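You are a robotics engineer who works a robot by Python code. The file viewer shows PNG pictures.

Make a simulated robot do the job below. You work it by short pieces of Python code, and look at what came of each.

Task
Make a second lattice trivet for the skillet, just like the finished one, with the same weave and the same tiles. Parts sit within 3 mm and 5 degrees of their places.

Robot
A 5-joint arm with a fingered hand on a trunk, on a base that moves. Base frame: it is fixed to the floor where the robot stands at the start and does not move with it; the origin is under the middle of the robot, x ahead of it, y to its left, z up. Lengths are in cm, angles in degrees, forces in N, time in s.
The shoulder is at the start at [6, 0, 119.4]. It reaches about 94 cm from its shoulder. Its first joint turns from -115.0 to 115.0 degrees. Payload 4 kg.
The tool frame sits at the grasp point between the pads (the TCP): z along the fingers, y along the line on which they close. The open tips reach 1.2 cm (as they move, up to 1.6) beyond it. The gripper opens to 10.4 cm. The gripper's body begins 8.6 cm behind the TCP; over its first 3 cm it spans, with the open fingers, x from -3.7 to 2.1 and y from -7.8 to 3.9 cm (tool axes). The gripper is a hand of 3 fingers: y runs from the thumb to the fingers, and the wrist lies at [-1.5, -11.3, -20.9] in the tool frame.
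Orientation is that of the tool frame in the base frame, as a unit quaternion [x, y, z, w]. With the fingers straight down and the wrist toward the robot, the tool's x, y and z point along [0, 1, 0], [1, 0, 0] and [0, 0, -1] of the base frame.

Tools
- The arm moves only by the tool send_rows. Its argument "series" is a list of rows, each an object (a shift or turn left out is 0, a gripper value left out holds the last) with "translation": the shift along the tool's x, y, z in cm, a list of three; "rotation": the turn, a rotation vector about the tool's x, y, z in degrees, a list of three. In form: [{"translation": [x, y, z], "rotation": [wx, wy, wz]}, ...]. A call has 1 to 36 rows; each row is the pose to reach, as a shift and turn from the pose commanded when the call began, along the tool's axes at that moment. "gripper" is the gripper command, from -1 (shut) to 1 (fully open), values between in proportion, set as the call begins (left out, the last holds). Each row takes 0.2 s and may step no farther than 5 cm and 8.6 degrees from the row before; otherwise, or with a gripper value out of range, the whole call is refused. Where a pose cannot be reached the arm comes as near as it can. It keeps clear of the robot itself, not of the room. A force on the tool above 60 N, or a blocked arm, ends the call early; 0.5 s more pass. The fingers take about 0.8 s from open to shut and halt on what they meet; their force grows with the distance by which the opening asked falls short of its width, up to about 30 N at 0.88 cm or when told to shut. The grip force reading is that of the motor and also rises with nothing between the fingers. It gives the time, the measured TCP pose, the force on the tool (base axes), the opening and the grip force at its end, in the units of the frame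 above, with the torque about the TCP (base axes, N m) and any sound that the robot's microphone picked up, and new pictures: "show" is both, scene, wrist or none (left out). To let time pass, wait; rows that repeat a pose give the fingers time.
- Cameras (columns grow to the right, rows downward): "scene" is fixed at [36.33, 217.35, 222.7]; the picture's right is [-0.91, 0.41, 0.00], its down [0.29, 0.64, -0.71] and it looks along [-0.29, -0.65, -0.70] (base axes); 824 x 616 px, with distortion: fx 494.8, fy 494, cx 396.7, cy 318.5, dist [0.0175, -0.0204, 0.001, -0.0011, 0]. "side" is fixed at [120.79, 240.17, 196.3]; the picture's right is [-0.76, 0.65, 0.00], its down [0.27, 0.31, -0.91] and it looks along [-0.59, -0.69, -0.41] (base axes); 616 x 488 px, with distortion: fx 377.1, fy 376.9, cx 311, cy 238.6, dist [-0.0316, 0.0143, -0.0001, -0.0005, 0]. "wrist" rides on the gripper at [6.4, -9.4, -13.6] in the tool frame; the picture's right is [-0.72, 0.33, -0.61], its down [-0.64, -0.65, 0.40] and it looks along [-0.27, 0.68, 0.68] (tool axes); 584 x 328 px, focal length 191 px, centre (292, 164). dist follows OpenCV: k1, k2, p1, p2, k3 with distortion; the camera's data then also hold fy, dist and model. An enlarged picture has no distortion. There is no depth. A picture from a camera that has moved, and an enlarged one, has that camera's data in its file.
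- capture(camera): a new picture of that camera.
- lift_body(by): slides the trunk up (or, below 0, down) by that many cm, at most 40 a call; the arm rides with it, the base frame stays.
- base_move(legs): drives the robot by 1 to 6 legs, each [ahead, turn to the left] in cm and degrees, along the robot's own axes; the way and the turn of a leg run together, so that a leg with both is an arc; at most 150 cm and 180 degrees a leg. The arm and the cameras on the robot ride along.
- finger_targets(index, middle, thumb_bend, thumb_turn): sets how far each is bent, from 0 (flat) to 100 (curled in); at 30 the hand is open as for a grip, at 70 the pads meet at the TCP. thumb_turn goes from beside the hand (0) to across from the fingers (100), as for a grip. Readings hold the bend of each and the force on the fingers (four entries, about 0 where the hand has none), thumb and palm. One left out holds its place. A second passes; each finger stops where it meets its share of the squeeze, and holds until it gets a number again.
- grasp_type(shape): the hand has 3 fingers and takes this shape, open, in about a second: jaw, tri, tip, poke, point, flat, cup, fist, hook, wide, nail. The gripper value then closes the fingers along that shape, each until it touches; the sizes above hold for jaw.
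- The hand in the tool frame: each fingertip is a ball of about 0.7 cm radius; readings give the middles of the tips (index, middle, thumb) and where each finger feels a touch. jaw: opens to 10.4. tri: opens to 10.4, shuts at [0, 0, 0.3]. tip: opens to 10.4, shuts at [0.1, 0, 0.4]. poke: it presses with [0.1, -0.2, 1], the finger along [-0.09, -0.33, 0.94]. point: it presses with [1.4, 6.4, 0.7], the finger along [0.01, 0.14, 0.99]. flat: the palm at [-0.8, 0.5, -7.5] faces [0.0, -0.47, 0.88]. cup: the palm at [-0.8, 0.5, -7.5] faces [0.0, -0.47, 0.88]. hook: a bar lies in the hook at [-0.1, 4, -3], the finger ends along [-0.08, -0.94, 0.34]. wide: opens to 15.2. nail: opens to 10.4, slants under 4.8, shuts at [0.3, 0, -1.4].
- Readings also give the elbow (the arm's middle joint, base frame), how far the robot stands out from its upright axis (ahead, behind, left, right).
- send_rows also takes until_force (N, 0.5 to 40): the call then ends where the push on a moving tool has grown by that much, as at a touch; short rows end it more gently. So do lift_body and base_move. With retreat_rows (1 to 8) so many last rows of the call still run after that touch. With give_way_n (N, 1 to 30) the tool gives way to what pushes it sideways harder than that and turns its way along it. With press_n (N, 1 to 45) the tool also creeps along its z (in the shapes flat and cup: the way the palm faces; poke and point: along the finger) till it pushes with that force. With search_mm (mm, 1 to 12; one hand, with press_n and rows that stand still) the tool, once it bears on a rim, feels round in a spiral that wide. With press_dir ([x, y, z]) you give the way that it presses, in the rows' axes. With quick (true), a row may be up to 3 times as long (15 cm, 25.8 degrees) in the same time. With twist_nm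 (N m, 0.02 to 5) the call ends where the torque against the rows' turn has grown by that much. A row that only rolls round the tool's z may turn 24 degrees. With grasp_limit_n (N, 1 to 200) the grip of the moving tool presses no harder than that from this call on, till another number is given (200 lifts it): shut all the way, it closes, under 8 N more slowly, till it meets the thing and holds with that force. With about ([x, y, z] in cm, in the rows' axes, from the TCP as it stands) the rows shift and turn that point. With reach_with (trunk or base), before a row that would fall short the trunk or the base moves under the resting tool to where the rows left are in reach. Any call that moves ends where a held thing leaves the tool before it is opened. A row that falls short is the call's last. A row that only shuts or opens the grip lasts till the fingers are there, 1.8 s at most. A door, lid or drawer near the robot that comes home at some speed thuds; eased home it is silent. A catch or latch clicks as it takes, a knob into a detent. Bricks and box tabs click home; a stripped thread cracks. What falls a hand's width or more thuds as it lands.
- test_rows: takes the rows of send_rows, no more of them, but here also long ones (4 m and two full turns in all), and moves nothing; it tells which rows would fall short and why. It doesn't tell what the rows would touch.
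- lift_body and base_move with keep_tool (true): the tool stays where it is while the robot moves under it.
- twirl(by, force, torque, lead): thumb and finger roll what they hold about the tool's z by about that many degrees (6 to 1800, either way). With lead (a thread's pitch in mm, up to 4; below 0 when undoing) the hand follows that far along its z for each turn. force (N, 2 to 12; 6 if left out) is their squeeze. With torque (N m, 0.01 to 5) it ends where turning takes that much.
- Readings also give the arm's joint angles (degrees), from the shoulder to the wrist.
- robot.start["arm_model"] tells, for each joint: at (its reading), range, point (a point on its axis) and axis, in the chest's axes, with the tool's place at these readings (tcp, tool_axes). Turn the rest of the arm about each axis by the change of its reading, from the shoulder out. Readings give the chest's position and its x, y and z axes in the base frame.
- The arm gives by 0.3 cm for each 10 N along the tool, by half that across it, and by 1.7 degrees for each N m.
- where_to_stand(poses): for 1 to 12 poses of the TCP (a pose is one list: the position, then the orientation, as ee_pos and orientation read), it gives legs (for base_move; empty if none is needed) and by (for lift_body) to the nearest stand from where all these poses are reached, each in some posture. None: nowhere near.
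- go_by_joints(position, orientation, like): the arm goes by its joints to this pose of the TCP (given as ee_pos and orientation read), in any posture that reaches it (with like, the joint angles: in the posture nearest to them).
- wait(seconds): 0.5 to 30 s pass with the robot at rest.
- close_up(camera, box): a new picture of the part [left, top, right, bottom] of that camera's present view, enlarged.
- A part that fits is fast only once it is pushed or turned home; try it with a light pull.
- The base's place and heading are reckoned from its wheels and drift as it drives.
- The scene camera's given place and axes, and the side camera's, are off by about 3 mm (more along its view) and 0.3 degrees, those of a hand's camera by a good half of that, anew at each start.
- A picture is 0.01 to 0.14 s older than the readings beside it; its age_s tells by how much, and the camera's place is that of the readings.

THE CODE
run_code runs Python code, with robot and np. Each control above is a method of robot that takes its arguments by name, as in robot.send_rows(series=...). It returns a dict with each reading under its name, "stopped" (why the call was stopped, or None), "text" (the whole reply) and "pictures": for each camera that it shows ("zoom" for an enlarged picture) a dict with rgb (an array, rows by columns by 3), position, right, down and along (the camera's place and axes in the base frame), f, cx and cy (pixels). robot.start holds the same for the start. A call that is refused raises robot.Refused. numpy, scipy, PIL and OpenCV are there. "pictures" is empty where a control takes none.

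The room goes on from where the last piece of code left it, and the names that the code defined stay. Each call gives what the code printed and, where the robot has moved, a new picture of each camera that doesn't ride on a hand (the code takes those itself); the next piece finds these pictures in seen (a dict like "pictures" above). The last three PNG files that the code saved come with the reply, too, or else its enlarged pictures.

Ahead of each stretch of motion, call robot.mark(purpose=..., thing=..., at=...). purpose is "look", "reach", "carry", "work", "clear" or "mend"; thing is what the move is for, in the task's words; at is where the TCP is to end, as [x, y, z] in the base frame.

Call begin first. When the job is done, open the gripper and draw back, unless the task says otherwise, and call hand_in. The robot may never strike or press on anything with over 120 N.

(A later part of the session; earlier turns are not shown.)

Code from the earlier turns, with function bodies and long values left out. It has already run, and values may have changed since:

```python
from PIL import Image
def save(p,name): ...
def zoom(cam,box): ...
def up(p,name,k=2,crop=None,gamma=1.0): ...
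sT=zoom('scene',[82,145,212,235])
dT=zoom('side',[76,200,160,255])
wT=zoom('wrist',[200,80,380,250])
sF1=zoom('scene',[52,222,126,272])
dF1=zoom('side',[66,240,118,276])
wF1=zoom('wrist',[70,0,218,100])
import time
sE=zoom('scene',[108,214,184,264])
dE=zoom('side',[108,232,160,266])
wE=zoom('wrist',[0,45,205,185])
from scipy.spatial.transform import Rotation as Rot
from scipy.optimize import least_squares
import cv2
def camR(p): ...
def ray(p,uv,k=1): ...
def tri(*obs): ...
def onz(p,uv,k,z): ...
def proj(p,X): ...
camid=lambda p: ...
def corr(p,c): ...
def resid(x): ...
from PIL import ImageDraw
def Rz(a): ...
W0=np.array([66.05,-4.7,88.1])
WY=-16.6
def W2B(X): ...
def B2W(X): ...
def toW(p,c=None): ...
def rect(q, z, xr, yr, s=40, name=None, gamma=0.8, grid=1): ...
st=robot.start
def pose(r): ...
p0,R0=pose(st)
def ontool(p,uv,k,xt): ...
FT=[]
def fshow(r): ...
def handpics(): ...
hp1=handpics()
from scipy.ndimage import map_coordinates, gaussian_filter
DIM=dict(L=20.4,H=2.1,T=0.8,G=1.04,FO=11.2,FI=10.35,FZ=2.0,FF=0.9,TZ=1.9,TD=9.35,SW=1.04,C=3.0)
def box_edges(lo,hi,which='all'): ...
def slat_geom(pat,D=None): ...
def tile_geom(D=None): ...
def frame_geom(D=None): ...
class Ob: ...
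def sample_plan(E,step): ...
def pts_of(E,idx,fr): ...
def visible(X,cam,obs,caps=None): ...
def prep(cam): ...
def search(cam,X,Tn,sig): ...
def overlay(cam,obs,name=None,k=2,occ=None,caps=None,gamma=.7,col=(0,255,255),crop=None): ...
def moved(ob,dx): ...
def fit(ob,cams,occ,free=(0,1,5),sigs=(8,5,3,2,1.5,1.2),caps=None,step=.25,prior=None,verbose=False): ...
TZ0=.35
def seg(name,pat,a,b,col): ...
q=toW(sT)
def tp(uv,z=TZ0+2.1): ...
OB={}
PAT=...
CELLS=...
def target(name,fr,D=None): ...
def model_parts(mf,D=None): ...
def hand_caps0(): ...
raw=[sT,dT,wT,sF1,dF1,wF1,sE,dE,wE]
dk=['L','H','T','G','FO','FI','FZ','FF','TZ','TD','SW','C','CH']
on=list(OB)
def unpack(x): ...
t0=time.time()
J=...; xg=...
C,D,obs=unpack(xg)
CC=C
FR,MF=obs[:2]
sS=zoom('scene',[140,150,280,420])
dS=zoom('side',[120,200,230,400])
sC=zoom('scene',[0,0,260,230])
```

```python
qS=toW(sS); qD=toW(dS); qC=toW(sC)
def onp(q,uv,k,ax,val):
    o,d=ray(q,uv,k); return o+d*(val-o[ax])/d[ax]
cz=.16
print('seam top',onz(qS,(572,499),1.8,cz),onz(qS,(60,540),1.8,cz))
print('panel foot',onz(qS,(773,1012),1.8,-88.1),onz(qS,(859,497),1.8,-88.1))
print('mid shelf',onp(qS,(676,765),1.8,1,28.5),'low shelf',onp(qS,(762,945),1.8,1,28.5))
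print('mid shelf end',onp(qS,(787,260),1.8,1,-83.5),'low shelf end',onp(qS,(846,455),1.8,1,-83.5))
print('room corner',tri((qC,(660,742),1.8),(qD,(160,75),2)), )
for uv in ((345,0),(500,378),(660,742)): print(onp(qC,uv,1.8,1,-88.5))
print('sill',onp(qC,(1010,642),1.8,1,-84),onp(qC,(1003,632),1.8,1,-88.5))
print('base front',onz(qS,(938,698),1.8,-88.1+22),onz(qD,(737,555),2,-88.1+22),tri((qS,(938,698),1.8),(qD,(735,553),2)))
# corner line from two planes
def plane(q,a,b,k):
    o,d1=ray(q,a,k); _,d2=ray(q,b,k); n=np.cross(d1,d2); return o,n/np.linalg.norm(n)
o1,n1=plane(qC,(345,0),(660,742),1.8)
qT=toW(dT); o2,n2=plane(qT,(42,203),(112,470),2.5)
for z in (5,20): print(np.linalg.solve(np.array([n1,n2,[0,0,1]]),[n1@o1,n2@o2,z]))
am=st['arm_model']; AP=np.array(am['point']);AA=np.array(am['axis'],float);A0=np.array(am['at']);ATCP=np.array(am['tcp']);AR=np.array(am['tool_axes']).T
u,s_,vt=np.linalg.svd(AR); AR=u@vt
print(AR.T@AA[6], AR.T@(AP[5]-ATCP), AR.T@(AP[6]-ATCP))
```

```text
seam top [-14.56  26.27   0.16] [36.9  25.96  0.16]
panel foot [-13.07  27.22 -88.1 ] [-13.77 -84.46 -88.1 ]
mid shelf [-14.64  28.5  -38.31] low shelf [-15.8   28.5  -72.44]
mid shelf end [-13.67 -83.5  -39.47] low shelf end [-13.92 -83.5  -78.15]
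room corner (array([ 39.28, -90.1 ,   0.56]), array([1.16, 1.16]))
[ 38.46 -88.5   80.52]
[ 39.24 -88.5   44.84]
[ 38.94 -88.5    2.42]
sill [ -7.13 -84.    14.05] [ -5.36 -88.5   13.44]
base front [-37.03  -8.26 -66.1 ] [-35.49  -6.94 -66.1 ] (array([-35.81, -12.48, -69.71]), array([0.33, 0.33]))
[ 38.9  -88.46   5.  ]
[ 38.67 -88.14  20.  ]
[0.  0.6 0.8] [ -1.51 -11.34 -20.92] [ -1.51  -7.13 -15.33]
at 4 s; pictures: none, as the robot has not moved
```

```python
ax=AR.T@AA[6]; ax/=np.linalg.norm(ax); print(ax.round(4))
sa,ca=ax[1],ax[2]
TG=np.array([[0,1,0],[ca,0,-sa],[-sa,0,-ca]]).T   # tool axes (columns) in the upright grip frame G
WRG=TG@(AR.T@(AP[5]-ATCP)); print('wrist in G',WRG,'cam',TG@np.array([6.4,-9.4,-13.6]))
wrap=lambda a:(a+180)%360-180
def hand_caps(xt,tile=False):
    tz=.05+.25*max(0,xt-2.7)**1.2
    it,idip=(([-.08,.55,-.02],[1.5,.68,.2]) if not tile else ([-.05,.5,.7],[1.47,.65,.5]))
    C=[(it,idip,.72),(idip,[3.76,.85,1.17],.76),([3.76,.85,1.17],[7.2,1.2,4.4],.9),
       ([3.8,-1.2,1.1],[7.3,-1.4,4.6],.9),([3.8,-1.2,1.1],[2,-1.1,3.2],.8),([2,-1.1,3.2],[2.85,-1,5],.75),
       ([.8,xt,tz],[.3,xt-.05,tz+1.9],.75),([.3,xt-.05,tz+1.9],[.6,xt*.8,5.4],.9),([.6,xt*.8,5.4],[3.6,.8,9],1.5),
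       ([7,0,6],[3.8,-1,14],2.4),([3.55,-1.5,15],[3.55,-1.5,23.5],4.4),([.7,6.6,17.5],[.7,6.6,18.5],2.1)]
    return [(np.array(a,float),np.array(b,float),r) for a,b,r in C]
def spheres(caps):
    S=[]
    for a,b,r in caps:
        for f in np.linspace(0,1,int(np.linalg.norm(b-a)/.4)+2): S.append(np.r_[a+(b-a)*f,r])
    return np.array(S)
def clearance(gp,psi,caps,obs,walls=True):
    S=spheres(caps); X=S[:,:3]@Rz(psi).T+gp; best=(99,None)
    for ob in obs:
        if np.linalg.norm(ob.t[:2]-gp[:2])>28: continue
        B=ob.geom()[1]; xl=(X-ob.t)@ob.R
        d=np.linalg.norm(np.maximum(np.maximum(B[None,:,0]-xl[:,None],xl[:,None]-B[None,:,1]),0),axis=2).min(1)-S[:,3]
        if d.min()<best[0]: best=(d.min(),ob.name)
    if walls:
        d=(38.5-X[:,0]-S[:,3]).min()
        if d<best[0]: best=(d,'wall')
    return best
def reach(gp,psi,sh):
    w=gp+Rz(psi)@WRG; d=w[:2]-sh; az=np.degrees(np.arctan2(d[1],d[0])); return np.linalg.norm(d),wrap(az-psi),az
def inhand(kind,sgn=1,uc=0,q=0):
    # object pose in G (t,yaw)
    if kind=='slat': return np.array([uc,1.68,-1.55]),(0 if sgn>0 else 180)
    return np.array([.7,2.72,-1.65]),90*q
def gpose(ob,ih,dyaw=0):
    psi=ob.yaw()+dyaw-ih[1]; return ob.t-Rz(psi)@ih[0],wrap(psi)
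ORDER=['D4','L4','D2','L1','D5','L3','D1','L2','D3','L5']
def options(sh,verbose=True):
    left=dict(OB); placed=[FR]
    for n in ORDER:
        ob=left.pop(n); tg=target(n,FR); out=[]
        for sgn in (1,-1):
            for uc in (-1.33,2.67):
                ih=inhand('slat',sgn,uc); g1,s1=gpose(ob,ih); c1=clearance(g1,s1,hand_caps(3.7),list(left.values()))
                for fl in ((0,180) if ob.pat==ob.pat[::-1] else (0,)):
                    g2,s2=gpose(tg,ih,fl); r1=reach(g1,s1,sh); r2=reach(g2,s2,sh)
                    if max(abs(r1[1]),abs(r2[1]))<169 and max(r1[0],r2[0])<69.5 and c1[0]>0:
                        out.append('  sgn %d uc %.2f fl %d: pick r %.1f roll %.0f clr %.2f %s | place r %.1f roll %.0f | turn %.0f'%(sgn,uc,fl,r1[0],r1[1],c1[0],c1[1],r2[0],r2[1],(r2[2]-r2[1])-(r1[2]-r1[1])))
        print(n); print('\n'.join(out)); placed.append(tg)
    for n,ob in left.items():
        print(n,['%.1f/%.0f'%reach(*gpose(ob,inhand('tile',q=k)),sh)[:2] for k in range(4)])
    for c in CELLS:
        print(c,CELLS[c],['%.1f/%.0f'%reach(*gpose(target(c,FR),inhand('tile',q=k)),sh)[:2] for k in range(4)])
options(np.array([-40,-44.]))
```

```text
[0.  0.6 0.8]
wrist in G [ 3.53 -1.51 23.53] cam [ 0.68  6.4  16.52]
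D4
  sgn 1 uc -1.33 fl 0: pick r 53.8 roll -157 clr 1.62 D5 | place r 62.2 roll -124 | turn -3
  sgn 1 uc -1.33 fl 180: pick r 53.8 roll -157 clr 1.62 D5 | place r 63.4 roll 46 | turn -183
  sgn 1 uc 2.67 fl 0: pick r 57.5 roll -159 clr 1.66 b1 | place r 64.6 roll -127 | turn -3
  sgn 1 uc 2.67 fl 180: pick r 57.5 roll -159 clr 1.66 b1 | place r 60.7 roll 48 | turn -183
  sgn -1 uc 2.67 fl 0: pick r 57.1 roll 15 clr 1.37 b1 | place r 60.7 roll 48 | turn -3
  sgn -1 uc 2.67 fl 180: pick r 57.1 roll 15 clr 1.37 b1 | place r 64.6 roll -127 | turn 177
L4
  sgn 1 uc -1.33 fl 0: pick r 57.4 roll 160 clr 4.39 w4 | place r 62.7 roll -38 | turn 279
  sgn 1 uc 2.67 fl 0: pick r 61.2 roll 162 clr 6.23 w3 | place r 59.6 roll -40 | turn 279
  sgn -1 uc -1.33 fl 0: pick r 68.8 roll -22 clr 6.51 b4 | place r 51.2 roll 141 | turn -81
  sgn -1 uc 2.67 fl 0: pick r 65.1 roll -23 clr 7.19 w3 | place r 54.3 roll 143 | turn -81
D2
  sgn 1 uc -1.33 fl 0: pick r 65.9 roll 1 clr 0.40 L2 | place r 55.8 roll -128 | turn 180
L1
  sgn -1 uc -1.33 fl 0: pick r 68.9 roll 79 clr 0.87 wall | place r 59.5 roll 132 | turn 1
  sgn -1 uc 2.67 fl 0: pick r 68.2 roll 83 clr 0.77 wall | place r 62.2 roll 135 | turn 1
  sgn -1 uc 2.67 fl 180: pick r 68.2 roll 83 clr 0.77 wall | place r 68.0 roll -48 | turn 181
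D5
  sgn 1 uc -1.33 fl 0: pick r 47.1 roll 7 clr 3.10 D1 | place r 65.6 roll -122 | turn 172
  sgn 1 uc 2.67 fl 0: pick r 43.1 roll 8 clr 2.12 D1 | place r 67.8 roll -125 | turn 172
  sgn -1 uc -1.33 fl 0: pick r 39.0 roll -161 clr 2.22 D1 | place r 66.3 roll 48 | turn -188
  sgn -1 uc 2.67 fl 0: pick r 42.8 roll -163 clr 3.21 D1 | place r 63.7 roll 51 | turn -188
L3
  sgn 1 uc -1.33 fl 0: pick r 46.9 roll -4 clr 6.91 r2 | place r 65.3 roll -41 | turn 115
  sgn 1 uc 2.67 fl 0: pick r 42.9 roll -4 clr 5.92 D3 | place r 62.3 roll -43 | turn 115
D1
  sgn 1 uc -1.33 fl 0: pick r 49.0 roll 12 clr 2.92 L5 | place r 52.7 roll -131 | turn 187
  sgn 1 uc 2.67 fl 0: pick r 45.1 roll 13 clr 3.34 L5 | place r 55.4 roll -134 | turn 187
  sgn -1 uc -1.33 fl 0: pick r 41.7 roll -156 clr 4.63 L5 | place r 55.5 roll 37 | turn -173
  sgn -1 uc 2.67 fl 0: pick r 45.4 roll -158 clr 4.21 L5 | place r 52.4 roll 40 | turn -173
L2
  sgn 1 uc -1.33 fl 0: pick r 64.0 roll -92 clr 0.23 w2 | place r 68.0 roll -43 | turn 0
  sgn 1 uc -1.33 fl 180: pick r 64.0 roll -92 clr 0.23 w2 | place r 56.6 roll 134 | turn -180
  sgn -1 uc -1.33 fl 0: pick r 58.8 roll 78 clr 0.93 b3 | place r 56.6 roll 134 | turn 0
  sgn -1 uc -1.33 fl 180: pick r 58.8 roll 78 clr 0.93 b3 | place r 68.0 roll -43 | turn 180
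D3
  sgn 1 uc -1.33 fl 0: pick r 47.6 roll -31 clr 2.09 L5 | place r 59.0 roll -126 | turn 157
  sgn 1 uc 2.67 fl 0: pick r 44.2 roll -33 clr 3.70 L5 | place r 61.4 roll -129 | turn 157
  sgn -1 uc -1.33 fl 0: pick r 36.0 roll 150 clr 4.30 L5 | place r 60.6 roll 43 | turn 157
  sgn -1 uc 2.67 fl 0: pick r 39.5 roll 153 clr 2.53 L5 | place r 57.8 roll 46 | turn 157
L5
  sgn -1 uc -1.33 fl 0: pick r 53.4 roll -2 clr 4.30 b3 | place r 48.7 roll 144 | turn -89
  sgn -1 uc -1.33 fl 180: pick r 53.4 roll -2 clr 4.30 b3 | place r 60.3 roll -35 | turn 91
  sgn -1 uc 2.67 fl 0: pick r 49.4 roll -2 clr 5.14 b3 | place r 52.0 roll 147 | turn -89
  sgn -1 uc 2.67 fl 180: pick r 49.4 roll -2 clr 5.14 b3 | place r 57.1 roll -37 | turn 91
w1 ['75.6/-49', '70.0/38', '65.5/132', '71.4/-134']
w2 ['67.4/-1', '60.4/90', '62.2/-173', '69.1/-85']
w3 ['62.4/-18', '55.2/71', '54.7/169', '61.9/-101']
w4 ['56.4/-27', '49.5/61', '47.8/159', '55.0/-110']
b1 ['62.8/17', '56.5/110', '60.5/-154', '66.4/-68']
b2 ['65.8/-21', '58.7/68', '57.8/165', '65.0/-104']
b3 ['58.7/1', '51.7/92', '53.9/-170', '60.6/-83']
b4 ['79.1/1', '72.1/92', '74.1/-172', '80.9/-84']
r1 ['30.7/30', '25.7/130', '31.7/-131', '35.9/-51']
r2 ['48.5/-38', '42.2/47', '39.0/146', '45.7/-120']
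(1, 1) white ['59.3/35', '54.6/131', '60.4/-135', '64.7/-50']
(1, 2) blue ['56.1/38', '51.6/134', '57.7/-132', '61.7/-48']
(1, 4) white ['50.0/43', '46.2/141', '52.6/-126', '56.0/-42']
(2, 2) red ['58.6/41', '54.5/137', '60.7/-130', '64.4/-45']
(2, 3) blue ['55.6/43', '51.8/140', '58.2/-127', '61.6/-43']
(3, 2) blue ['61.3/44', '57.4/139', '63.8/-127', '67.3/-43']
(3, 3) red ['58.4/46', '54.9/143', '61.5/-124', '64.6/-40']
(4, 1) white ['66.9/44', '63.1/139', '69.4/-128', '72.9/-43']
(4, 3) blue ['61.4/49', '58.1/145', '64.8/-122', '67.7/-38']
(4, 4) white ['58.8/52', '56.0/148', '62.8/-119', '65.3/-35']
at 4 s; pictures: none, as the robot has not moved
```

```python
LOG=[]
def note(r):
    global cur; cur=r; LOG.append({k:v for k,v in r.items() if k not in('pictures',)}); return r
def toolB(gp,psi,tilt=None):
    Rg=Rz(psi) if tilt is None else tilt@Rz(psi)
    return W2B(gp),Rz(WY)@Rg@TG
def gnow(r=None):
    p,R=pose(r or cur); Rg=Rz(WY).T@R@TG.T; return B2W(p),Rg
def gstr(r=None):
    r=r or cur; g,Rg=gnow(r)
    return 't %.1f G %s ypr %s F %s fing %s stop %s'%(r['t'],g.round(2),Rot.from_matrix(Rg).as_euler('ZYX',degrees=True).round(2),r['ft_force'],r['finger forces'],r['stopped'])
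def tipsG(r=None): return np.array((r or cur)['fingertips'])@TG.T
# base legs: turn on the spot, then one arc that ends facing the counter
b0=B2W([0,0,0])[:2]; bt=np.array([-46.5,-45.5]); d=bt-b0; chord=np.degrees(np.arctan2(d[1],d[0])); hend=-5
turn=2*(hend-chord); arc=np.linalg.norm(d)*np.radians(turn/2)/np.sin(np.radians(turn/2)); h1=hend-turn
legs=[[0,h1-16.6],[arc,turn]]; print(legs)
# hand pose wanted after the drive, carried back to the present stand
gp_after=np.array([4,-25,17.]); psi_after=3.
Rrel=Rz(16.6-hend); gp_now=np.r_[b0,0]+Rrel@(gp_after-np.r_[bt,0]); psi_now=psi_after+16.6-hend
pB,RB=toolB(gp_now,psi_now); print(gp_now,psi_now,pB)
robot.mark(purpose='reach',thing='first dark slat',at=list(pB))
note(robot.finger_targets(index=73,thumb_bend=78,thumb_turn=62)); print(cur['bend'],tipsG())
note(robot.go_by_joints(position=list(pB),orientation=list(Rot.from_matrix(RB).as_quat()))); print(gstr(),cur['joint angles'],cur['chest position'],tipsG())
w=robot.capture(camera='wrist')['pictures']['wrist']; up(w,'w.png',2)
```

```text
[[0, np.float64(-131.14698603782517)], [np.float64(42.16927903666515), np.float64(109.54698603782518)]]
[-25.23  23.29  17.  ] 24.6 [ 48.52  24.82 105.1 ]
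[73.0, 100.0, 79.0, 82.0] [[-0.01  0.61 -0.  ]
 [ 3.01 -0.99  5.07]
 [ 0.69  3.08  0.19]]
t 7.1 G [-25.3   23.42  16.96] ypr [24.73  0.2  -0.  ] F [-1.5, 0.2, 0.9] fing [0.0, 0.0, 0.1, 0.1, 0.1, 0.0] stop None [-27.3, 31.8, 0.0, 93.8, 0.0, 54.5, 19.2] [-0.12, 0.06, 119.35] [[-0.01  0.61 -0.  ]
 [ 3.01 -0.99  5.07]
 [ 1.    3.93  0.38]]
at 7 s; pictures: scene, side, w.png
```

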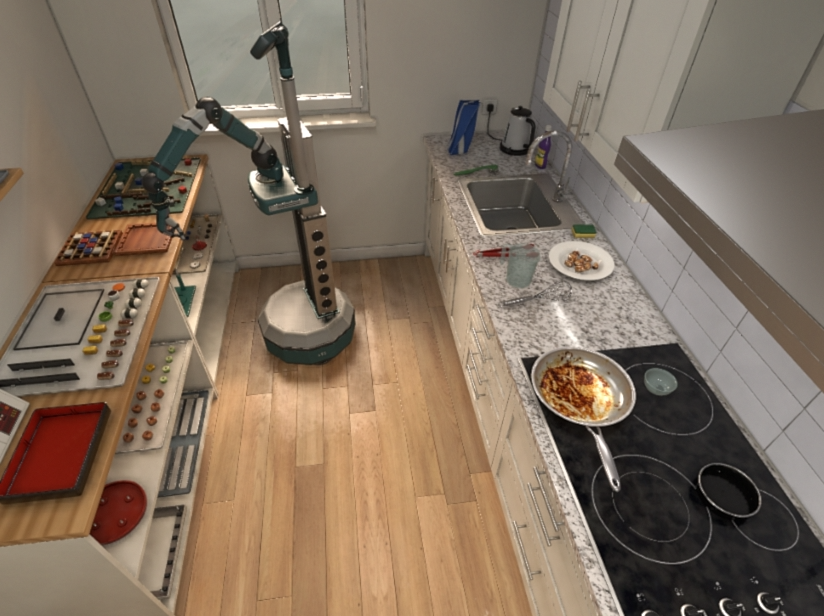

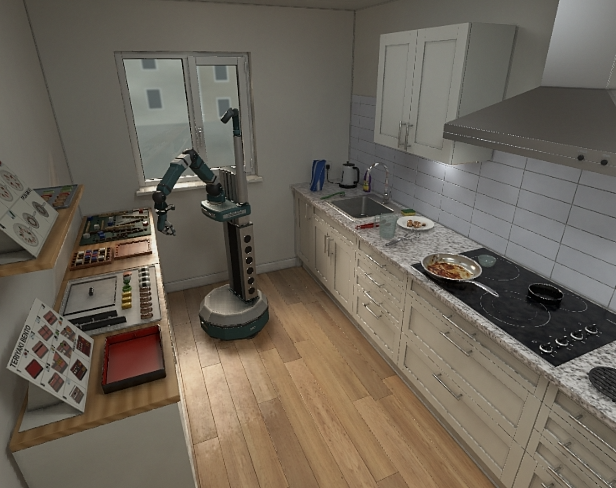

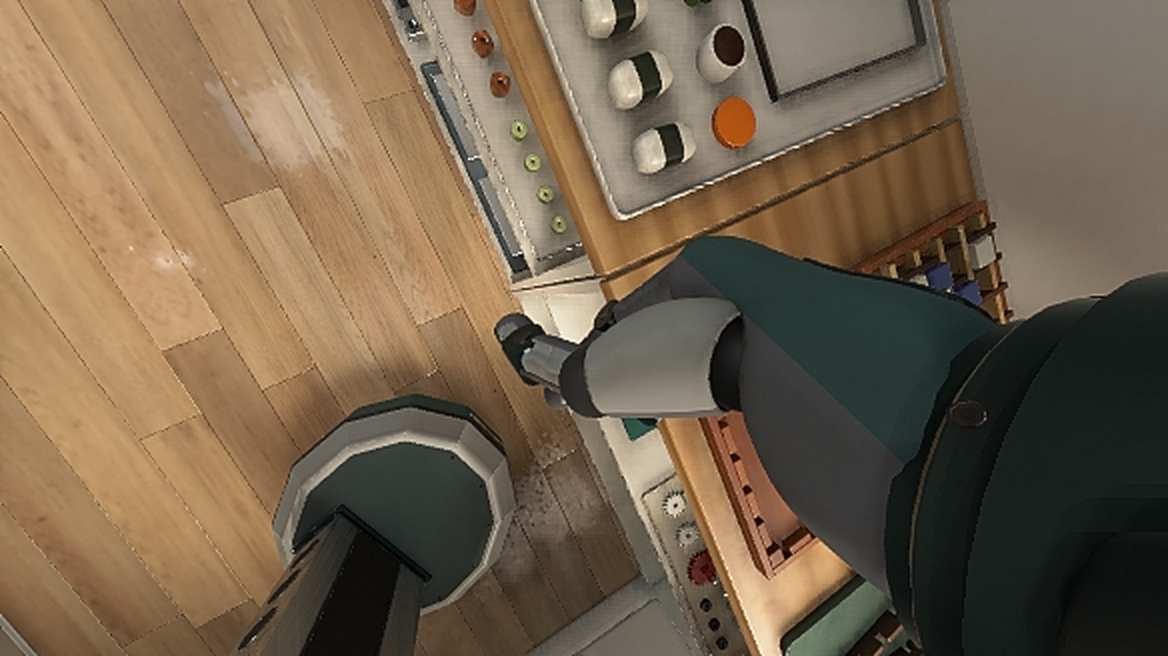

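```python
robot.mark(purpose='reach',thing='first dark slat',at=list(W2B(gp_after)))
note(robot.base_move(legs=[[0,-96.6],[17.6,0],[21.9,75]])); print(gstr(),cur['robot x, y, heading'],B2W(np.r_[cur['robot x, y, heading'][:2],0]),cur['robot x, y, heading'][2]-WY)
print(cur['text'])
w=robot.capture(camera='wrist')['pictures']['wrist']; up(w,'w.png',2)
```

```text
t 16.0 G [  4.62 -25.87  17.03] ypr [ 1.96 -0.03 -0.01] F [-0.9, -0.3, 0.3] fing [0.0, 0.0, 0.0, 0.0, 0.0, 0.0] stop None [8.48, -35.18, -22.6] [-46.46 -45.66 -88.1 ] -6.0
t: 16.0
ee_pos: [63.09, -30.81, 105.13]
orientation: [0.751, 0.58, -0.194, -0.251]
ft_force: [-0.9, -0.3, 0.3]
ft_torque: [0.02, -0.04, -0.02]
grip_width: 2.04
grasp_force: 0.0
shape: fingers
bend: [73.0, 100.0, 84.0, 77.0]
finger forces: [0.0, 0.0, 0.0, 0.0, 0.0, 0.0]
fingertips: [[0.61, -0.01, 0.01], [-0.99, -0.65, -5.86], [3.93, 0.57, -0.91]]
joint angles: [-27.2, 31.7, 0.0, 93.9, 0.0, 54.3, 19.2]
elbow: [35.11, -36.05, 146.39]
trunk travel left (down, up): [-70.7, 28.3]
robot x, y, heading: [8.48, -35.18, -22.6]
stands out: [57.9, 28.6, 33.1, 32.6]
chest position: [8.72, -35.18, 119.48]
chest axes: [[0.9234, -0.3839, 0.0], [0.3839, 0.9234, -0.0001], [0.0001, 0.0001, 1.0]]
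at 16 s; pictures: scene, side, w.png
```

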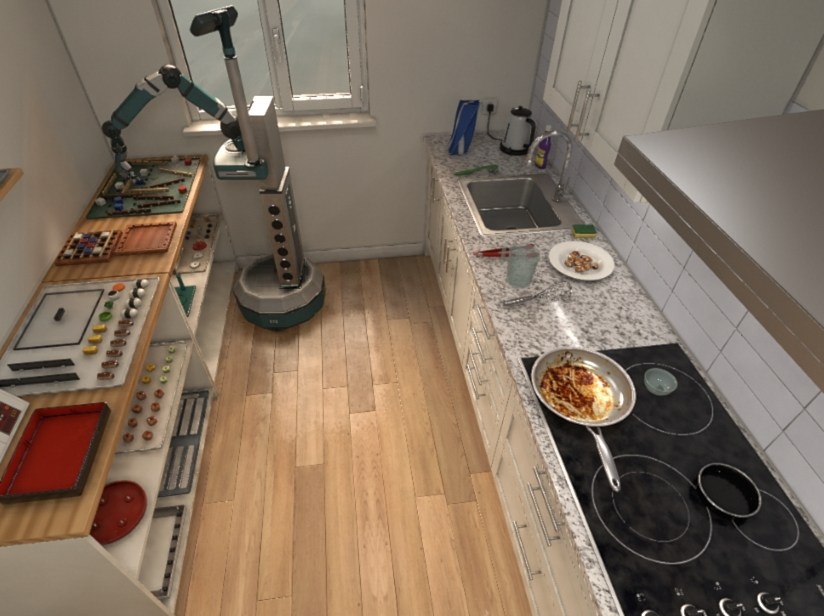

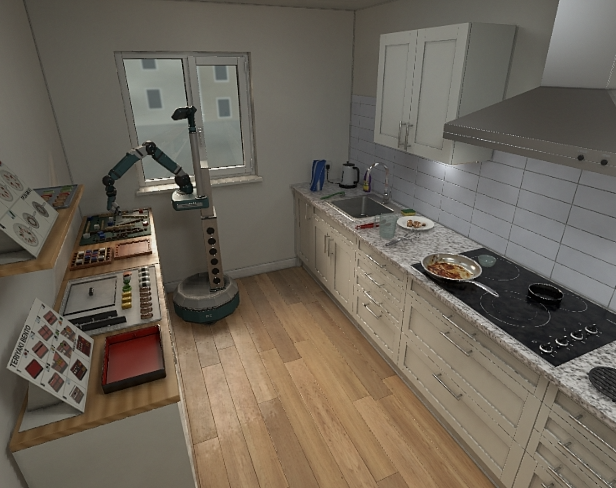

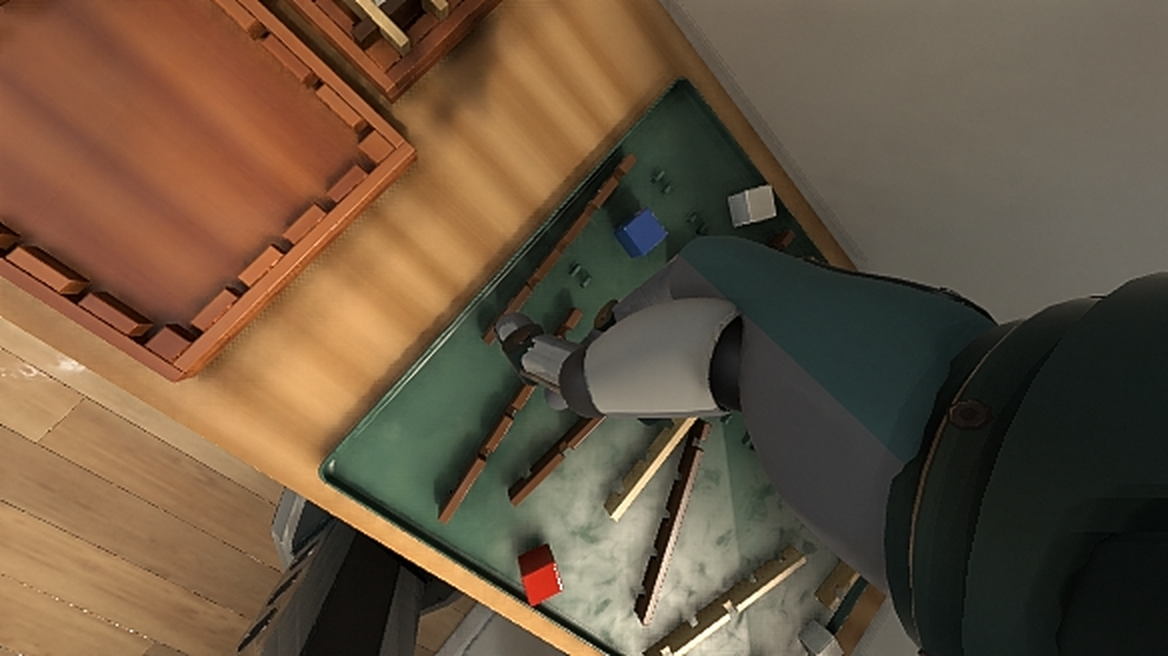

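```python
def mosaic(K=3,box=(0,0,584,328)):
    w0=robot.capture(camera='wrist')['pictures']['wrist']
    x0,y0,x1,y1=box; tw,th=584/K,328/K
    nx=int(np.ceil((x1-x0-4)/(tw-4))); ny=int(np.ceil((y1-y0-4)/(th-4)))
    Wd,Hd=int((x1-x0)*K),int((y1-y0)*K); acc=np.zeros((Hd,Wd,3)); wt=np.zeros((Hd,Wd))
    f=w0['f']*K; cx=(w0['cx']-x0)*K; cy=(w0['cy']-y0)*K
    for a in (np.linspace(x0,x1-tw,nx) if nx>1 else [x0]):
        for b in (np.linspace(y0,y1-th,ny) if ny>1 else [y0]):
            z=zoom('wrist',[float(a),float(b),float(a+tw),float(b+th)])
            s=z['f']/f; M=np.array([[s,0,z['cx']-s*cx],[0,s,z['cy']-s*cy]])
            h,w=z['rgb'].shape[:2]; yy,xx=np.mgrid[:h,:w]; m=np.clip(np.minimum(np.minimum(xx,w-1-xx),np.minimum(yy,h-1-yy))/10,.001,1).astype(np.float32)
            im=cv2.warpAffine(z['rgb'].astype(np.float32),M,(Wd,Hd),flags=cv2.INTER_CUBIC|cv2.WARP_INVERSE_MAP,borderMode=cv2.BORDER_REPLICATE)
            m=cv2.warpAffine(m,M,(Wd,Hd),flags=cv2.INTER_LINEAR|cv2.WARP_INVERSE_MAP); acc+=im*m[...,None]; wt+=m
    out={k:w0[k] for k in ('position','right','down','along')}
    out.update(f=f,cx=cx,cy=cy,rgb=np.clip(acc/np.maximum(wt,1e-6)[...,None],0,255).astype(np.uint8)); return out
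t0=time.time(); m1=mosaic(3); print(time.time()-t0,m1['rgb'].shape)
p,R=pose(cur); print('mount',R.T@(m1['position']-p),camR(m1)@R)
MNT_t=np.array([6.4,-9.4,-13.6]); 
def capsW(r=None,tile=False):
    r=r or cur; g,Rg=gnow(r); T=tipsG(r)
    C=hand_caps(T[2][1],tile)[:10]
    return [(g+Rg@a,g+Rg@b,rad+.15) for a,b,rad in C]
q1=toW(m1,np.zeros(6))
ALL=lambda: [FR,MF]+model_parts(MF)+list(OB.values())
overlay(q1,ALL(),'z1.png',1,caps=capsW())
```

```text
13.025922060012817 (984, 1752, 3)
mount [  6.31  -9.29 -13.62] [[-0.72  0.33 -0.61]
 [-0.64 -0.65  0.4 ]
 [-0.27  0.68  0.68]]
at 16 s; pictures: z1.png
```

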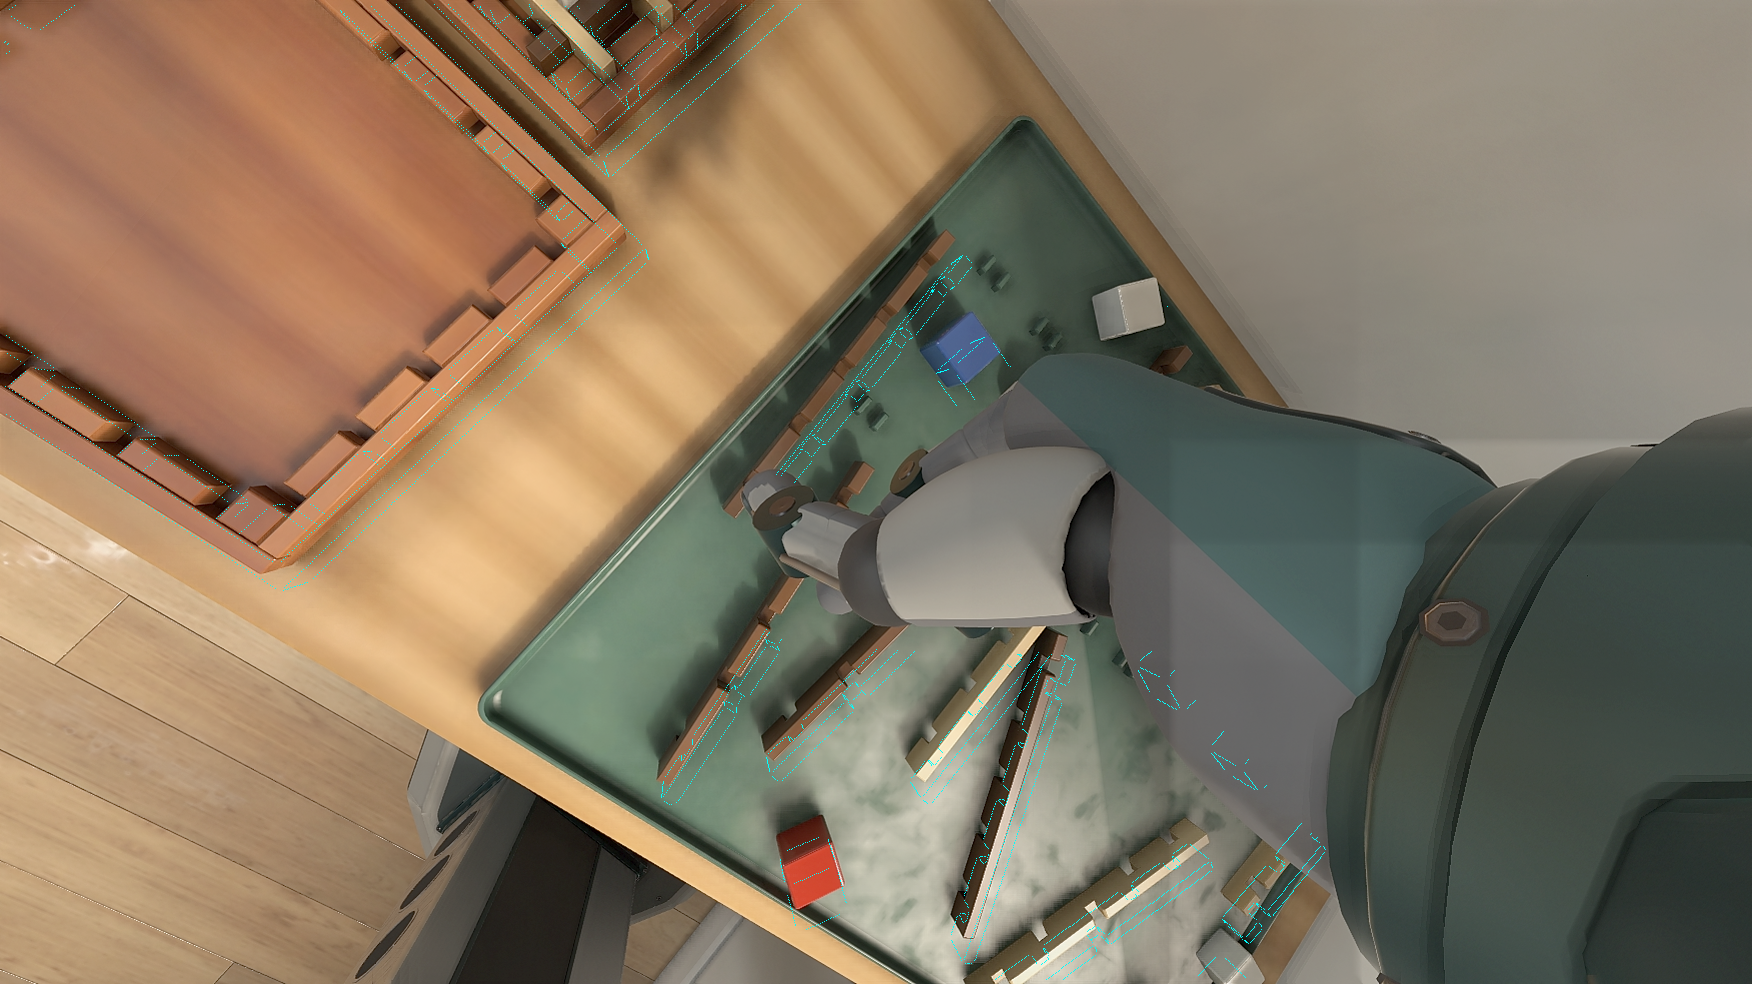

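```python
from matplotlib.path import Path
```

```text
Traceback (most recent call last):
  File "code23", line 2, in <module>
    from matplotlib.path import Path
ModuleNotFoundError: No module named 'matplotlib'
at 16 s; pictures: none, as the robot has not moved
```

```python
HPOLY=np.array([(1760,395),(1690,412),(1630,436),(1500,470),(1440,424),(1400,413),(1230,380),(1100,345),(1048,345),(1014,374),(915,440),(888,466),(874,505),(835,535),(810,590),(845,626),(900,636),(1085,638),(1106,644),(1155,735),(1320,870),(1340,955),(1375,995),(1760,995)],float)
HP=(HPOLY-np.array([876,492]))/572.4
_vis0=visible
def visible(X,cam,obs,caps=None):
    v=_vis0(X,cam,obs,caps)
    if cam.get('hand'):
        uv=(proj(cam,X)-[cam['cx'],cam['cy']])/cam['f']; x,y=uv.T; ins=np.zeros(len(X),bool)
        for (x1,y1),(x2,y2) in zip(HP,np.roll(HP,-1,0)):
            ins^=((y1>y)!=(y2>y))&(x<(x2-x1)*(y-y1)/(y2-y1+1e-12)+x1)
        v&=~ins
    return v
def capsW(r=None,tile=False,g=None,Rg=None):
    r=r or cur
    if g is None: g,Rg=gnow(r)
    T=tipsG(r); t=T[2]
    C=[(t,t+[-.7,-.1,1.9],.9),(t+[-.7,-.1,1.9],np.array([.5,t[1]*.8,5.4]),1.0),(T[0],np.array([1.5,.68,.3]),.85),(np.array([1.5,.68,.3]),np.array([3.76,.85,1.17]),.9)]
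    return [(g+Rg@a,g+Rg@b,rad) for a,b,rad in C]
def camshift(q,z,about):
    R=Rot.from_rotvec(np.radians(z[3:6])).as_matrix(); c=dict(q)
    c['position']=about+R@(np.array(q['position'])-about)+z[:3]; c['right'],c['down'],c['along']=camR(q)@R.T; return c
def fitcam(q,obs,occ,z0=None,free=range(6),sigs=(8,5,3,2,1.3),caps=None,about=None,step=.3):
    prep(q); about=np.array(q['position']) if about is None else about; free=list(free); z=np.zeros(6) if z0 is None else np.array(z0,float)
    XT=[pts_of(o.geom()[0],*sample_plan(o.geom()[0],step)) for o in obs]
    X=np.concatenate([a@o.R.T+o.t for (a,b),o in zip(XT,obs)]); Tn=np.concatenate([b@o.R.T for (a,b),o in zip(XT,obs)]); v=None
    for i,sig in enumerate(sigs):
        c=camshift(q,z,about)
        if i in (0,2):
            Rr=Rot.from_rotvec(np.radians(z[3:6])).as_matrix(); mv=lambda a:about+Rr@(a-about)+z[:3]
            v=visible(X,c,occ,None if caps is None else [(mv(a),mv(b),r) for a,b,r in caps])
        m,n,w=search(c,X[v],Tn[v],sig)
        def f(y):
            zz=z.copy(); zz[free]=y; return ((proj(camshift(q,zz,about),X[v])-m)*n).sum(1)*np.sqrt(w)
        s=least_squares(f,z[free],loss='cauchy',f_scale=max(.5,.4*sig)); z[free]=s.x
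    r=s.fun[w>.3]/np.sqrt(w[w>.3]); return z,camshift(q,z,about),dict(n=len(r),med=round(float(np.median(np.abs(r))),2),inl=round(float((np.abs(r)<1).mean()),2))
q1['hand']=True
prs=[(FR.t+FR.R@[11.17,-11.17,2.02],(627,233)),(FR.t+FR.R@[-11.17,-11.17,2.02],(272,572)),(OB['D3'].t+OB['D3'].R@[-10.2,0,2],(967,937)),(OB['D4'].t+OB['D4'].R@[-10.2,0,2],(950,234))]
cp=np.array(q1['position'])
s=least_squares(lambda y:np.concatenate([proj(camshift(q1,np.r_[y[0],y[1],0,0,0,y[2]],cp),X)[0]-uv for X,uv in prs]),[0,0,0]); print(s.x,s.fun)
z,c1,inf=fitcam(q1,ALL(),ALL(),np.r_[s.x[0],s.x[1],0,0,0,s.x[2]],caps=capsW()); print(z,inf)
z2,c2,inf=fitcam(q1,[FR],ALL(),z,caps=capsW()); print(z2,inf)
overlay(c1,ALL(),'z1.png',1)
```

```text
[-0.42 -1.08 -1.3 ] [ 0.77 -7.77 -4.44  5.27  4.16  4.66  6.19 -0.86]
[-0.68 -1.16  0.17 -0.16 -0.56 -1.27] {'n': 2338, 'med': 0.53, 'inl': 0.74}
[-0.26 -1.19  0.21 -0.33  0.02 -1.14] {'n': 658, 'med': 0.38, 'inl': 0.86}
at 16 s; pictures: z1.png
```

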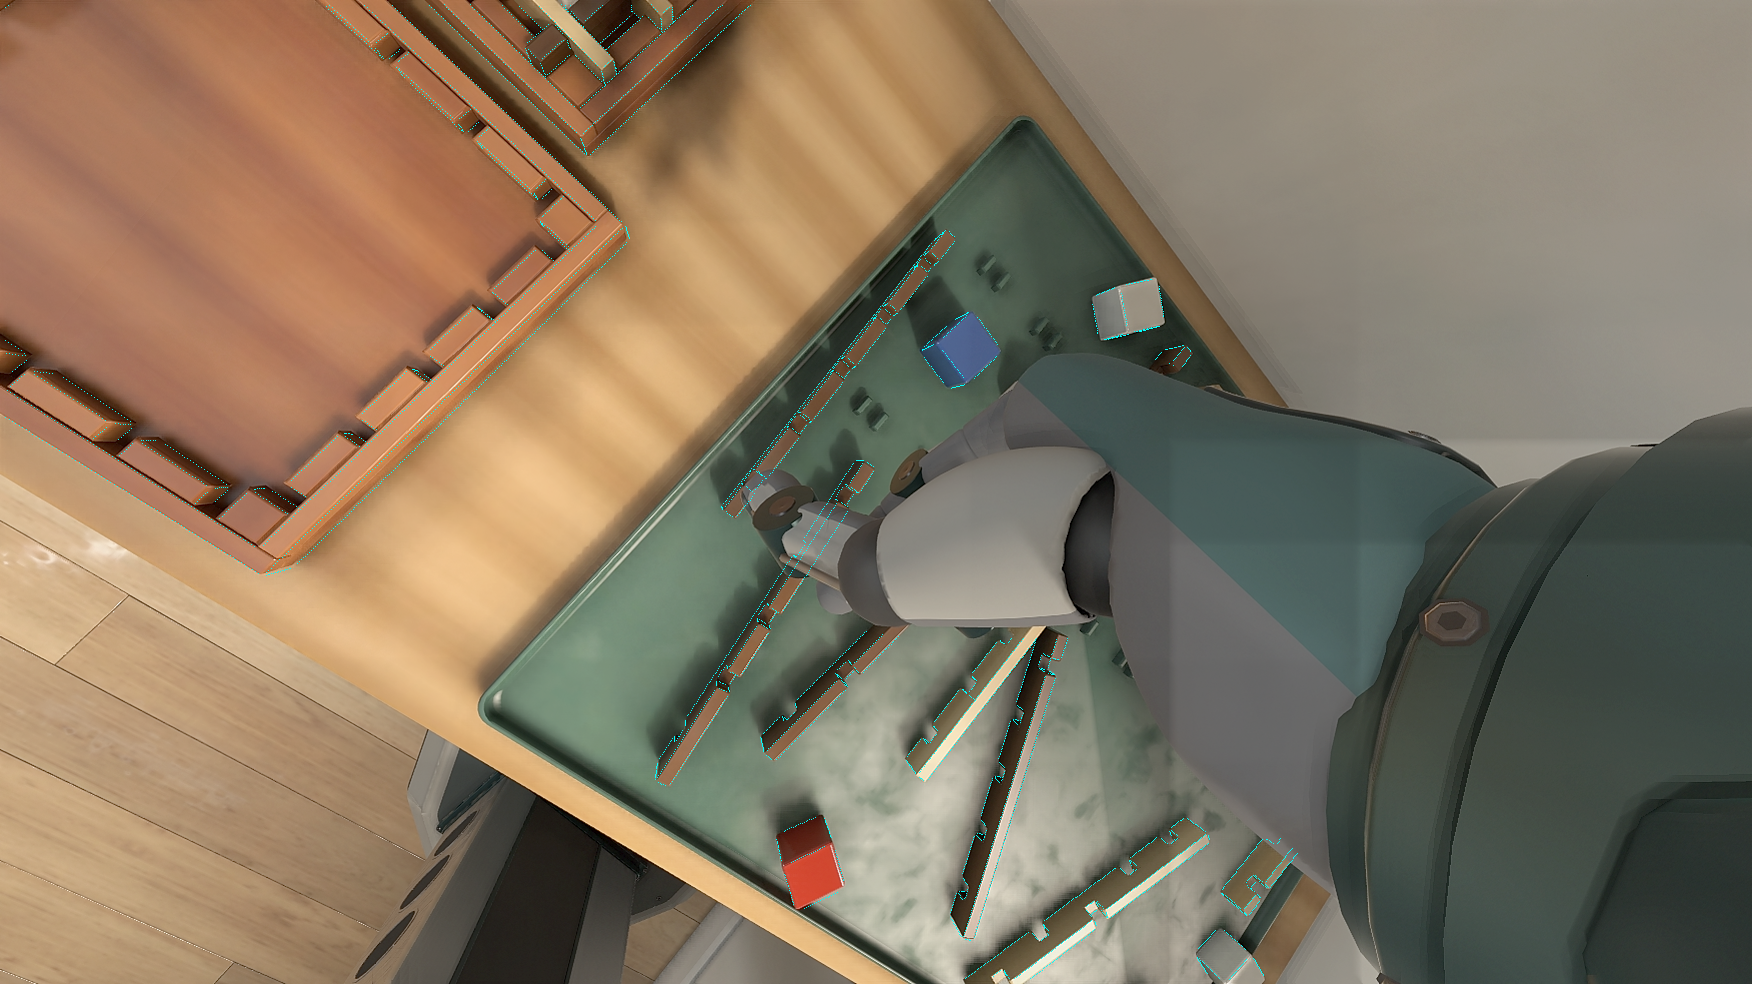

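```python
W00,WY0=W0.copy(),WY
def toW(p,c=None):
    k=camid(p); q=dict(p if k=='w' else corr(p,CC[k])); w0,wy=(W0,WY) if k=='w' else (W00,WY0)
    q['position']=(np.array(q['position'])-w0)@Rz(wy)
    for kk in ('right','down','along'): q[kk]=np.array(q[kk])@Rz(wy)
    return q
zz=np.array([-.42,-1.17,.18]); dy=-1.25
cB=np.array(m1['position']); cW=B2W(cB)+zz; WY=WY0-dy; W0=cB-Rz(WY)@cW; print(W0,WY,gstr())
SH=B2W(np.array(cur['chest position'])+np.array(cur['chest axes']).T@[6,0,0]); print('shoulder',SH,B2W(np.array(cur['chest position'])+np.array(cur['chest axes'])@[6,0,0]))
def circ(cam,cs,name,k,crop):
    im=Image.fromarray((255*(cam['rgb']/255.)**.7).astype(np.uint8)); im=im.resize((int(im.width*k),int(im.height*k)),Image.LANCZOS); d=ImageDraw.Draw(im)
    for c in cs:
        v=c-cam['position']; D_=np.linalg.norm(v); v/=D_; a=np.cross(v,[1,.3,.2]); a/=np.linalg.norm(a); b=np.cross(v,a)
        th=np.linspace(0,2*np.pi,90)[:,None]
        for u in (proj(cam,c+.7*(np.cos(th)*a+np.sin(th)*b)))*k-.5: d.point([tuple(np.round(u))],fill=(0,255,255))
    return im.crop(crop)
A=circ(wT,[p0+R0@t for t in np.array(st['fingertips'])],None,6,(1700,750,2200,1150))
B=circ(hp1[2],[p0+R0@t for t in FT[0][1]],None,5,(950,700,1450,1250))
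p,R=pose(cur); Cc=circ(m1,[p+R@t for t in np.array(cur['fingertips'])],None,3,(2150,1350,2650,1900))
im=Image.new('RGB',(1500,550)); im.paste(A,(0,0)); im.paste(B,(500,0)); im.paste(Cc,(1000,0)); im.save('z1.png')
print(R0.T@(wT['position']-p0))
```

```text
[66.32 -3.67 87.92] -15.350000000000001 t 16.0 G [  4.06 -27.02  17.21] ypr [ 0.71 -0.03 -0.01] F [-0.9, -0.3, 0.3] fing [0.0, 0.0, 0.0, 0.0, 0.0, 0.0] stop None
shoulder [-41.26 -46.39  31.56] [-42.48 -41.94  31.56]
[  6.31  -9.34 -13.61]
at 16 s; pictures: z1.png
```

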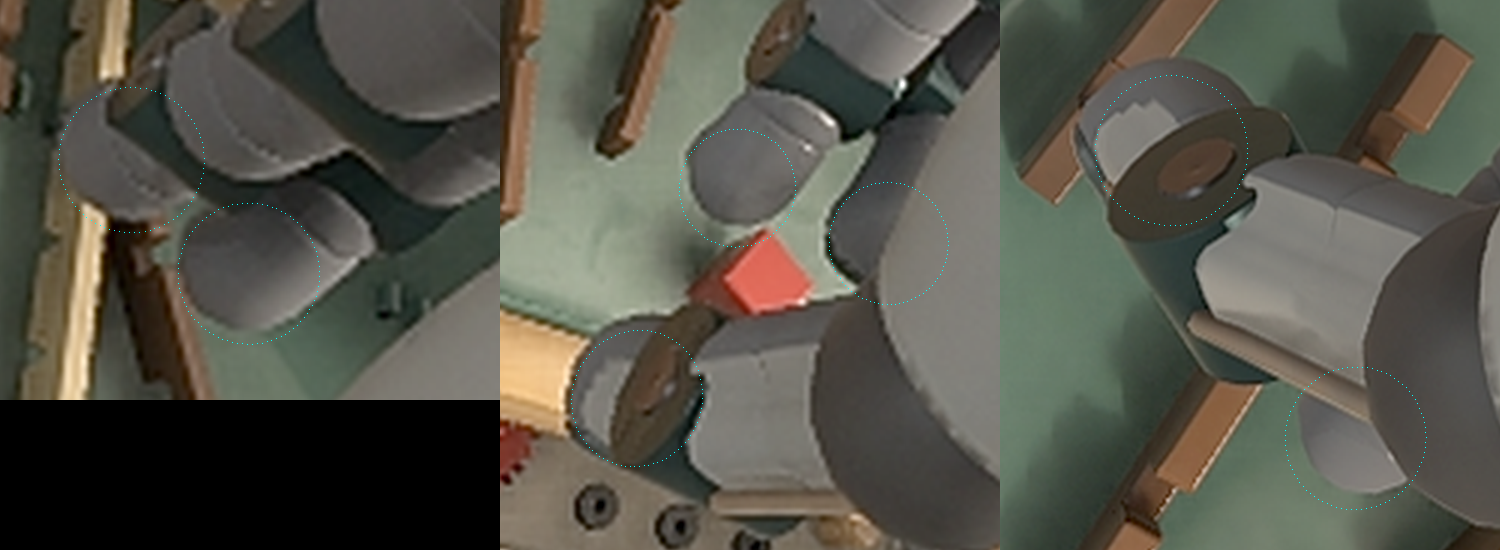

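```python
def dense(way,rad=3.):
    # way: rows of (x,y,z,psi); rounded corners
    Wp=[np.array(w,float) for w in way]; sc=np.array([1,1,1,.55]); P=[Wp[0]]
    for a,b,c in zip(Wp,Wp[1:],Wp[2:]):
        l1=np.linalg.norm((b-a)*sc); l2=np.linalg.norm((c-b)*sc)
        rr=rad if np.isscalar(rad) else rad[len(P)//21]
        r1,r2=(rr,rr) if np.isscalar(rr) else rr
        p=b+(a-b)*min(r1/max(l1,1e-6),.999); q=b+(c-b)*min(r2/max(l2,1e-6),.5 if len(Wp)>3 else .999)
        for t in np.linspace(0,1,21): P.append((1-t)**2*p+2*t*(1-t)*b+t*t*q)
    P.append(Wp[-1]); out=[P[0]]
    for a,b in zip(P,P[1:]):
        n=int(np.linalg.norm((b-a)*sc)/.05)+1
        out+=[a+(b-a)*(i+1)/n for i in range(n)]
    return np.array(out)
def timed(P,v=4.6,w=8.2,acc=.3,vend=None):
    d=np.diff(P,axis=0); ds=np.maximum(np.linalg.norm(d[:,:3],axis=1)/v,np.abs(d[:,3])/w)+1e-9; s=np.r_[0,np.cumsum(ds)]
    sm=(s[1:]+s[:-1])/2; sp=np.minimum(1,np.minimum(np.sqrt(2*acc*sm),np.sqrt(2*acc*.6*(s[-1]-sm))))
    T=np.r_[0,np.cumsum(ds/np.maximum(sp,1e-3))]; n=max(1,int(np.ceil(T[-1])))
    return np.stack([np.interp(np.arange(1,n+1)*T[-1]/n,T,P[:,i]) for i in range(4)],1)
def here():
    g,Rg=gnow(); return np.r_[g,np.degrees(np.arctan2(Rg[1,0],Rg[0,0]))]
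TILT=np.eye(3)   # commanded lean of the roll axis, in W
def mkrows(Q,h0=None,tilts=None):
    h0=here() if h0 is None else h0; R0_=TILT@Rz(h0[3])@TG; rows=[]
    for i,q in enumerate(Q):
        R1=(TILT if tilts is None else tilts[i])@Rz(q[3])@TG
        rows.append(dict(translation=[round(float(x),4) for x in R0_.T@(q[:3]-h0[:3])],rotation=[round(float(x),4) for x in Rot.from_matrix(R0_.T@R1).as_rotvec(degrees=True)]))
    return rows
def unwrap_goal(g,psi):
    # choose the turn that keeps the roll within its range
    h=here(); _,r0,az0=reach(h[:3],h[3],SH[:2]); _,r1,az1=reach(np.array(g),psi,SH[:2])
    assert abs(r1)<171,r1
    return h[3]+(az1-az0)-(r1-r0)
def go(way,rad=3.,v=4.6,w=8.2,acc=.3,hold=0,dry=False,**kw):
    h=here(); Q=timed(dense([h]+list(way),rad),v,w,acc); Q=np.r_[Q,np.repeat(Q[-1:],hold,0)]
    rr=[reach(q[:3],q[3],SH[:2]) for q in Q]
    if dry: print(len(Q),'rows; reach',min(r[0] for r in rr),max(r[0] for r in rr)); return Q
    while len(Q):
        part,Q=Q[:36],Q[36:]
        note(robot.send_rows(series=mkrows(part,h),**kw)); h=part[-1]
        if cur['stopped']: break
    print(gstr(),'| off',(here()[:3]-h[:3]).round(2),round(wrap(here()[3]-h[3]),2)); return cur
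def look(K=3,box=(60,40,440,328)):
    m=mosaic(K,box); q=toW(m); q['hand']=True; q['read']=cur; return q
q1=toW(m1); q1['hand']=True
for n in ('D4','b1','D5'):
    o=fit(OB[n],[q1],ALL(),caps=capsW(),sigs=(4,3,2,1.3)); print(o,o.info)
OB['D4']=fit(OB['D4'],[q1],ALL(),caps=capsW(),sigs=(4,3,2,1.3))
FR=fit(FR,[q1],ALL(),free=(0,1,2,5),caps=capsW(),sigs=(4,3,2,1.3)); print(FR,FR.info)
print('rim',tri((toW(sT),(1262,882),2),(toW(dT),(1372,722),2.5),(q1,(481,712),1)))
IH=(np.array([2.72,1.80,-1.6]),180+2.5)
g,psi=gpose(OB['D4'],IH); print(g,psi)
robot.mark(purpose='reach',thing='dark slat 4',at=list(W2B(g)))
pre=np.r_[g+Rz(psi)@[0,-.35,2.2],psi]
go([pre+[0,0,4,0],pre],rad=4.)
q2=look(); overlay(q2,[OB['D4'],OB['b1'],OB['D5']],'z1.png',1.4,occ=ALL(),caps=capsW())
```

```text
D4 t=[ 13.27 -23.42   0.43] ypr=[-176.63    0.      0.  ] {'n': 302, 'of': 307, 'inl': 0.8178807947019867, 'med': 0.4343937479416742, 'd': array([ 0.13, -0.1 ,  0.  ,  0.  ,  0.  ,  0.3 ]), 'sd': array([0.02, 0.01, 0.07])}
b1 t=[ 19.17 -27.81   0.43] ypr=[-10.13   0.     0.  ] {'n': 73, 'of': 78, 'inl': 0.821917808219178, 'med': 0.4411712411032367, 'd': array([-0.18,  0.17,  0.  ,  0.  ,  0.  , -4.02]), 'sd': array([0.02, 0.02, 0.78])}
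D5 t=[  0.18 -29.45   0.43] ypr=[7.72 0.   0.  ] {'n': 228, 'of': 242, 'inl': 0.9429824561403509, 'med': 0.22805380338904763, 'd': array([-0.08,  0.05,  0.  ,  0.  ,  0.  ,  0.27]), 'sd': array([0.01, 0.01, 0.06])}
frame t=[-0.36  0.57  0.11] ypr=[-0.33  0.    0.  ] {'n': 751, 'of': 781, 'inl': 0.8628495339547271, 'med': 0.3457492599796278, 'd': array([-0.08,  0.24, -0.05,  0.  ,  0.  , -0.09]), 'sd': array([0.01, 0.01, 0.01, 0.03])}
rim (array([-12.13, -21.38,   1.15]), array([0.1 , 0.05, 0.13]))
[ 10.58 -25.26   2.03] 0.873942234049764
t 18.0 G [ 10.71 -25.65   4.22] ypr [ 0.71 -0.03 -0.01] F [0.0, 0.8, -0.1] fing [0.0, 0.1, 0.0, 0.0, 0.0, 0.0] stop None | off [ 0.13 -0.03 -0.01] -0.16
at 18 s; pictures: scene, side, z1.png
```

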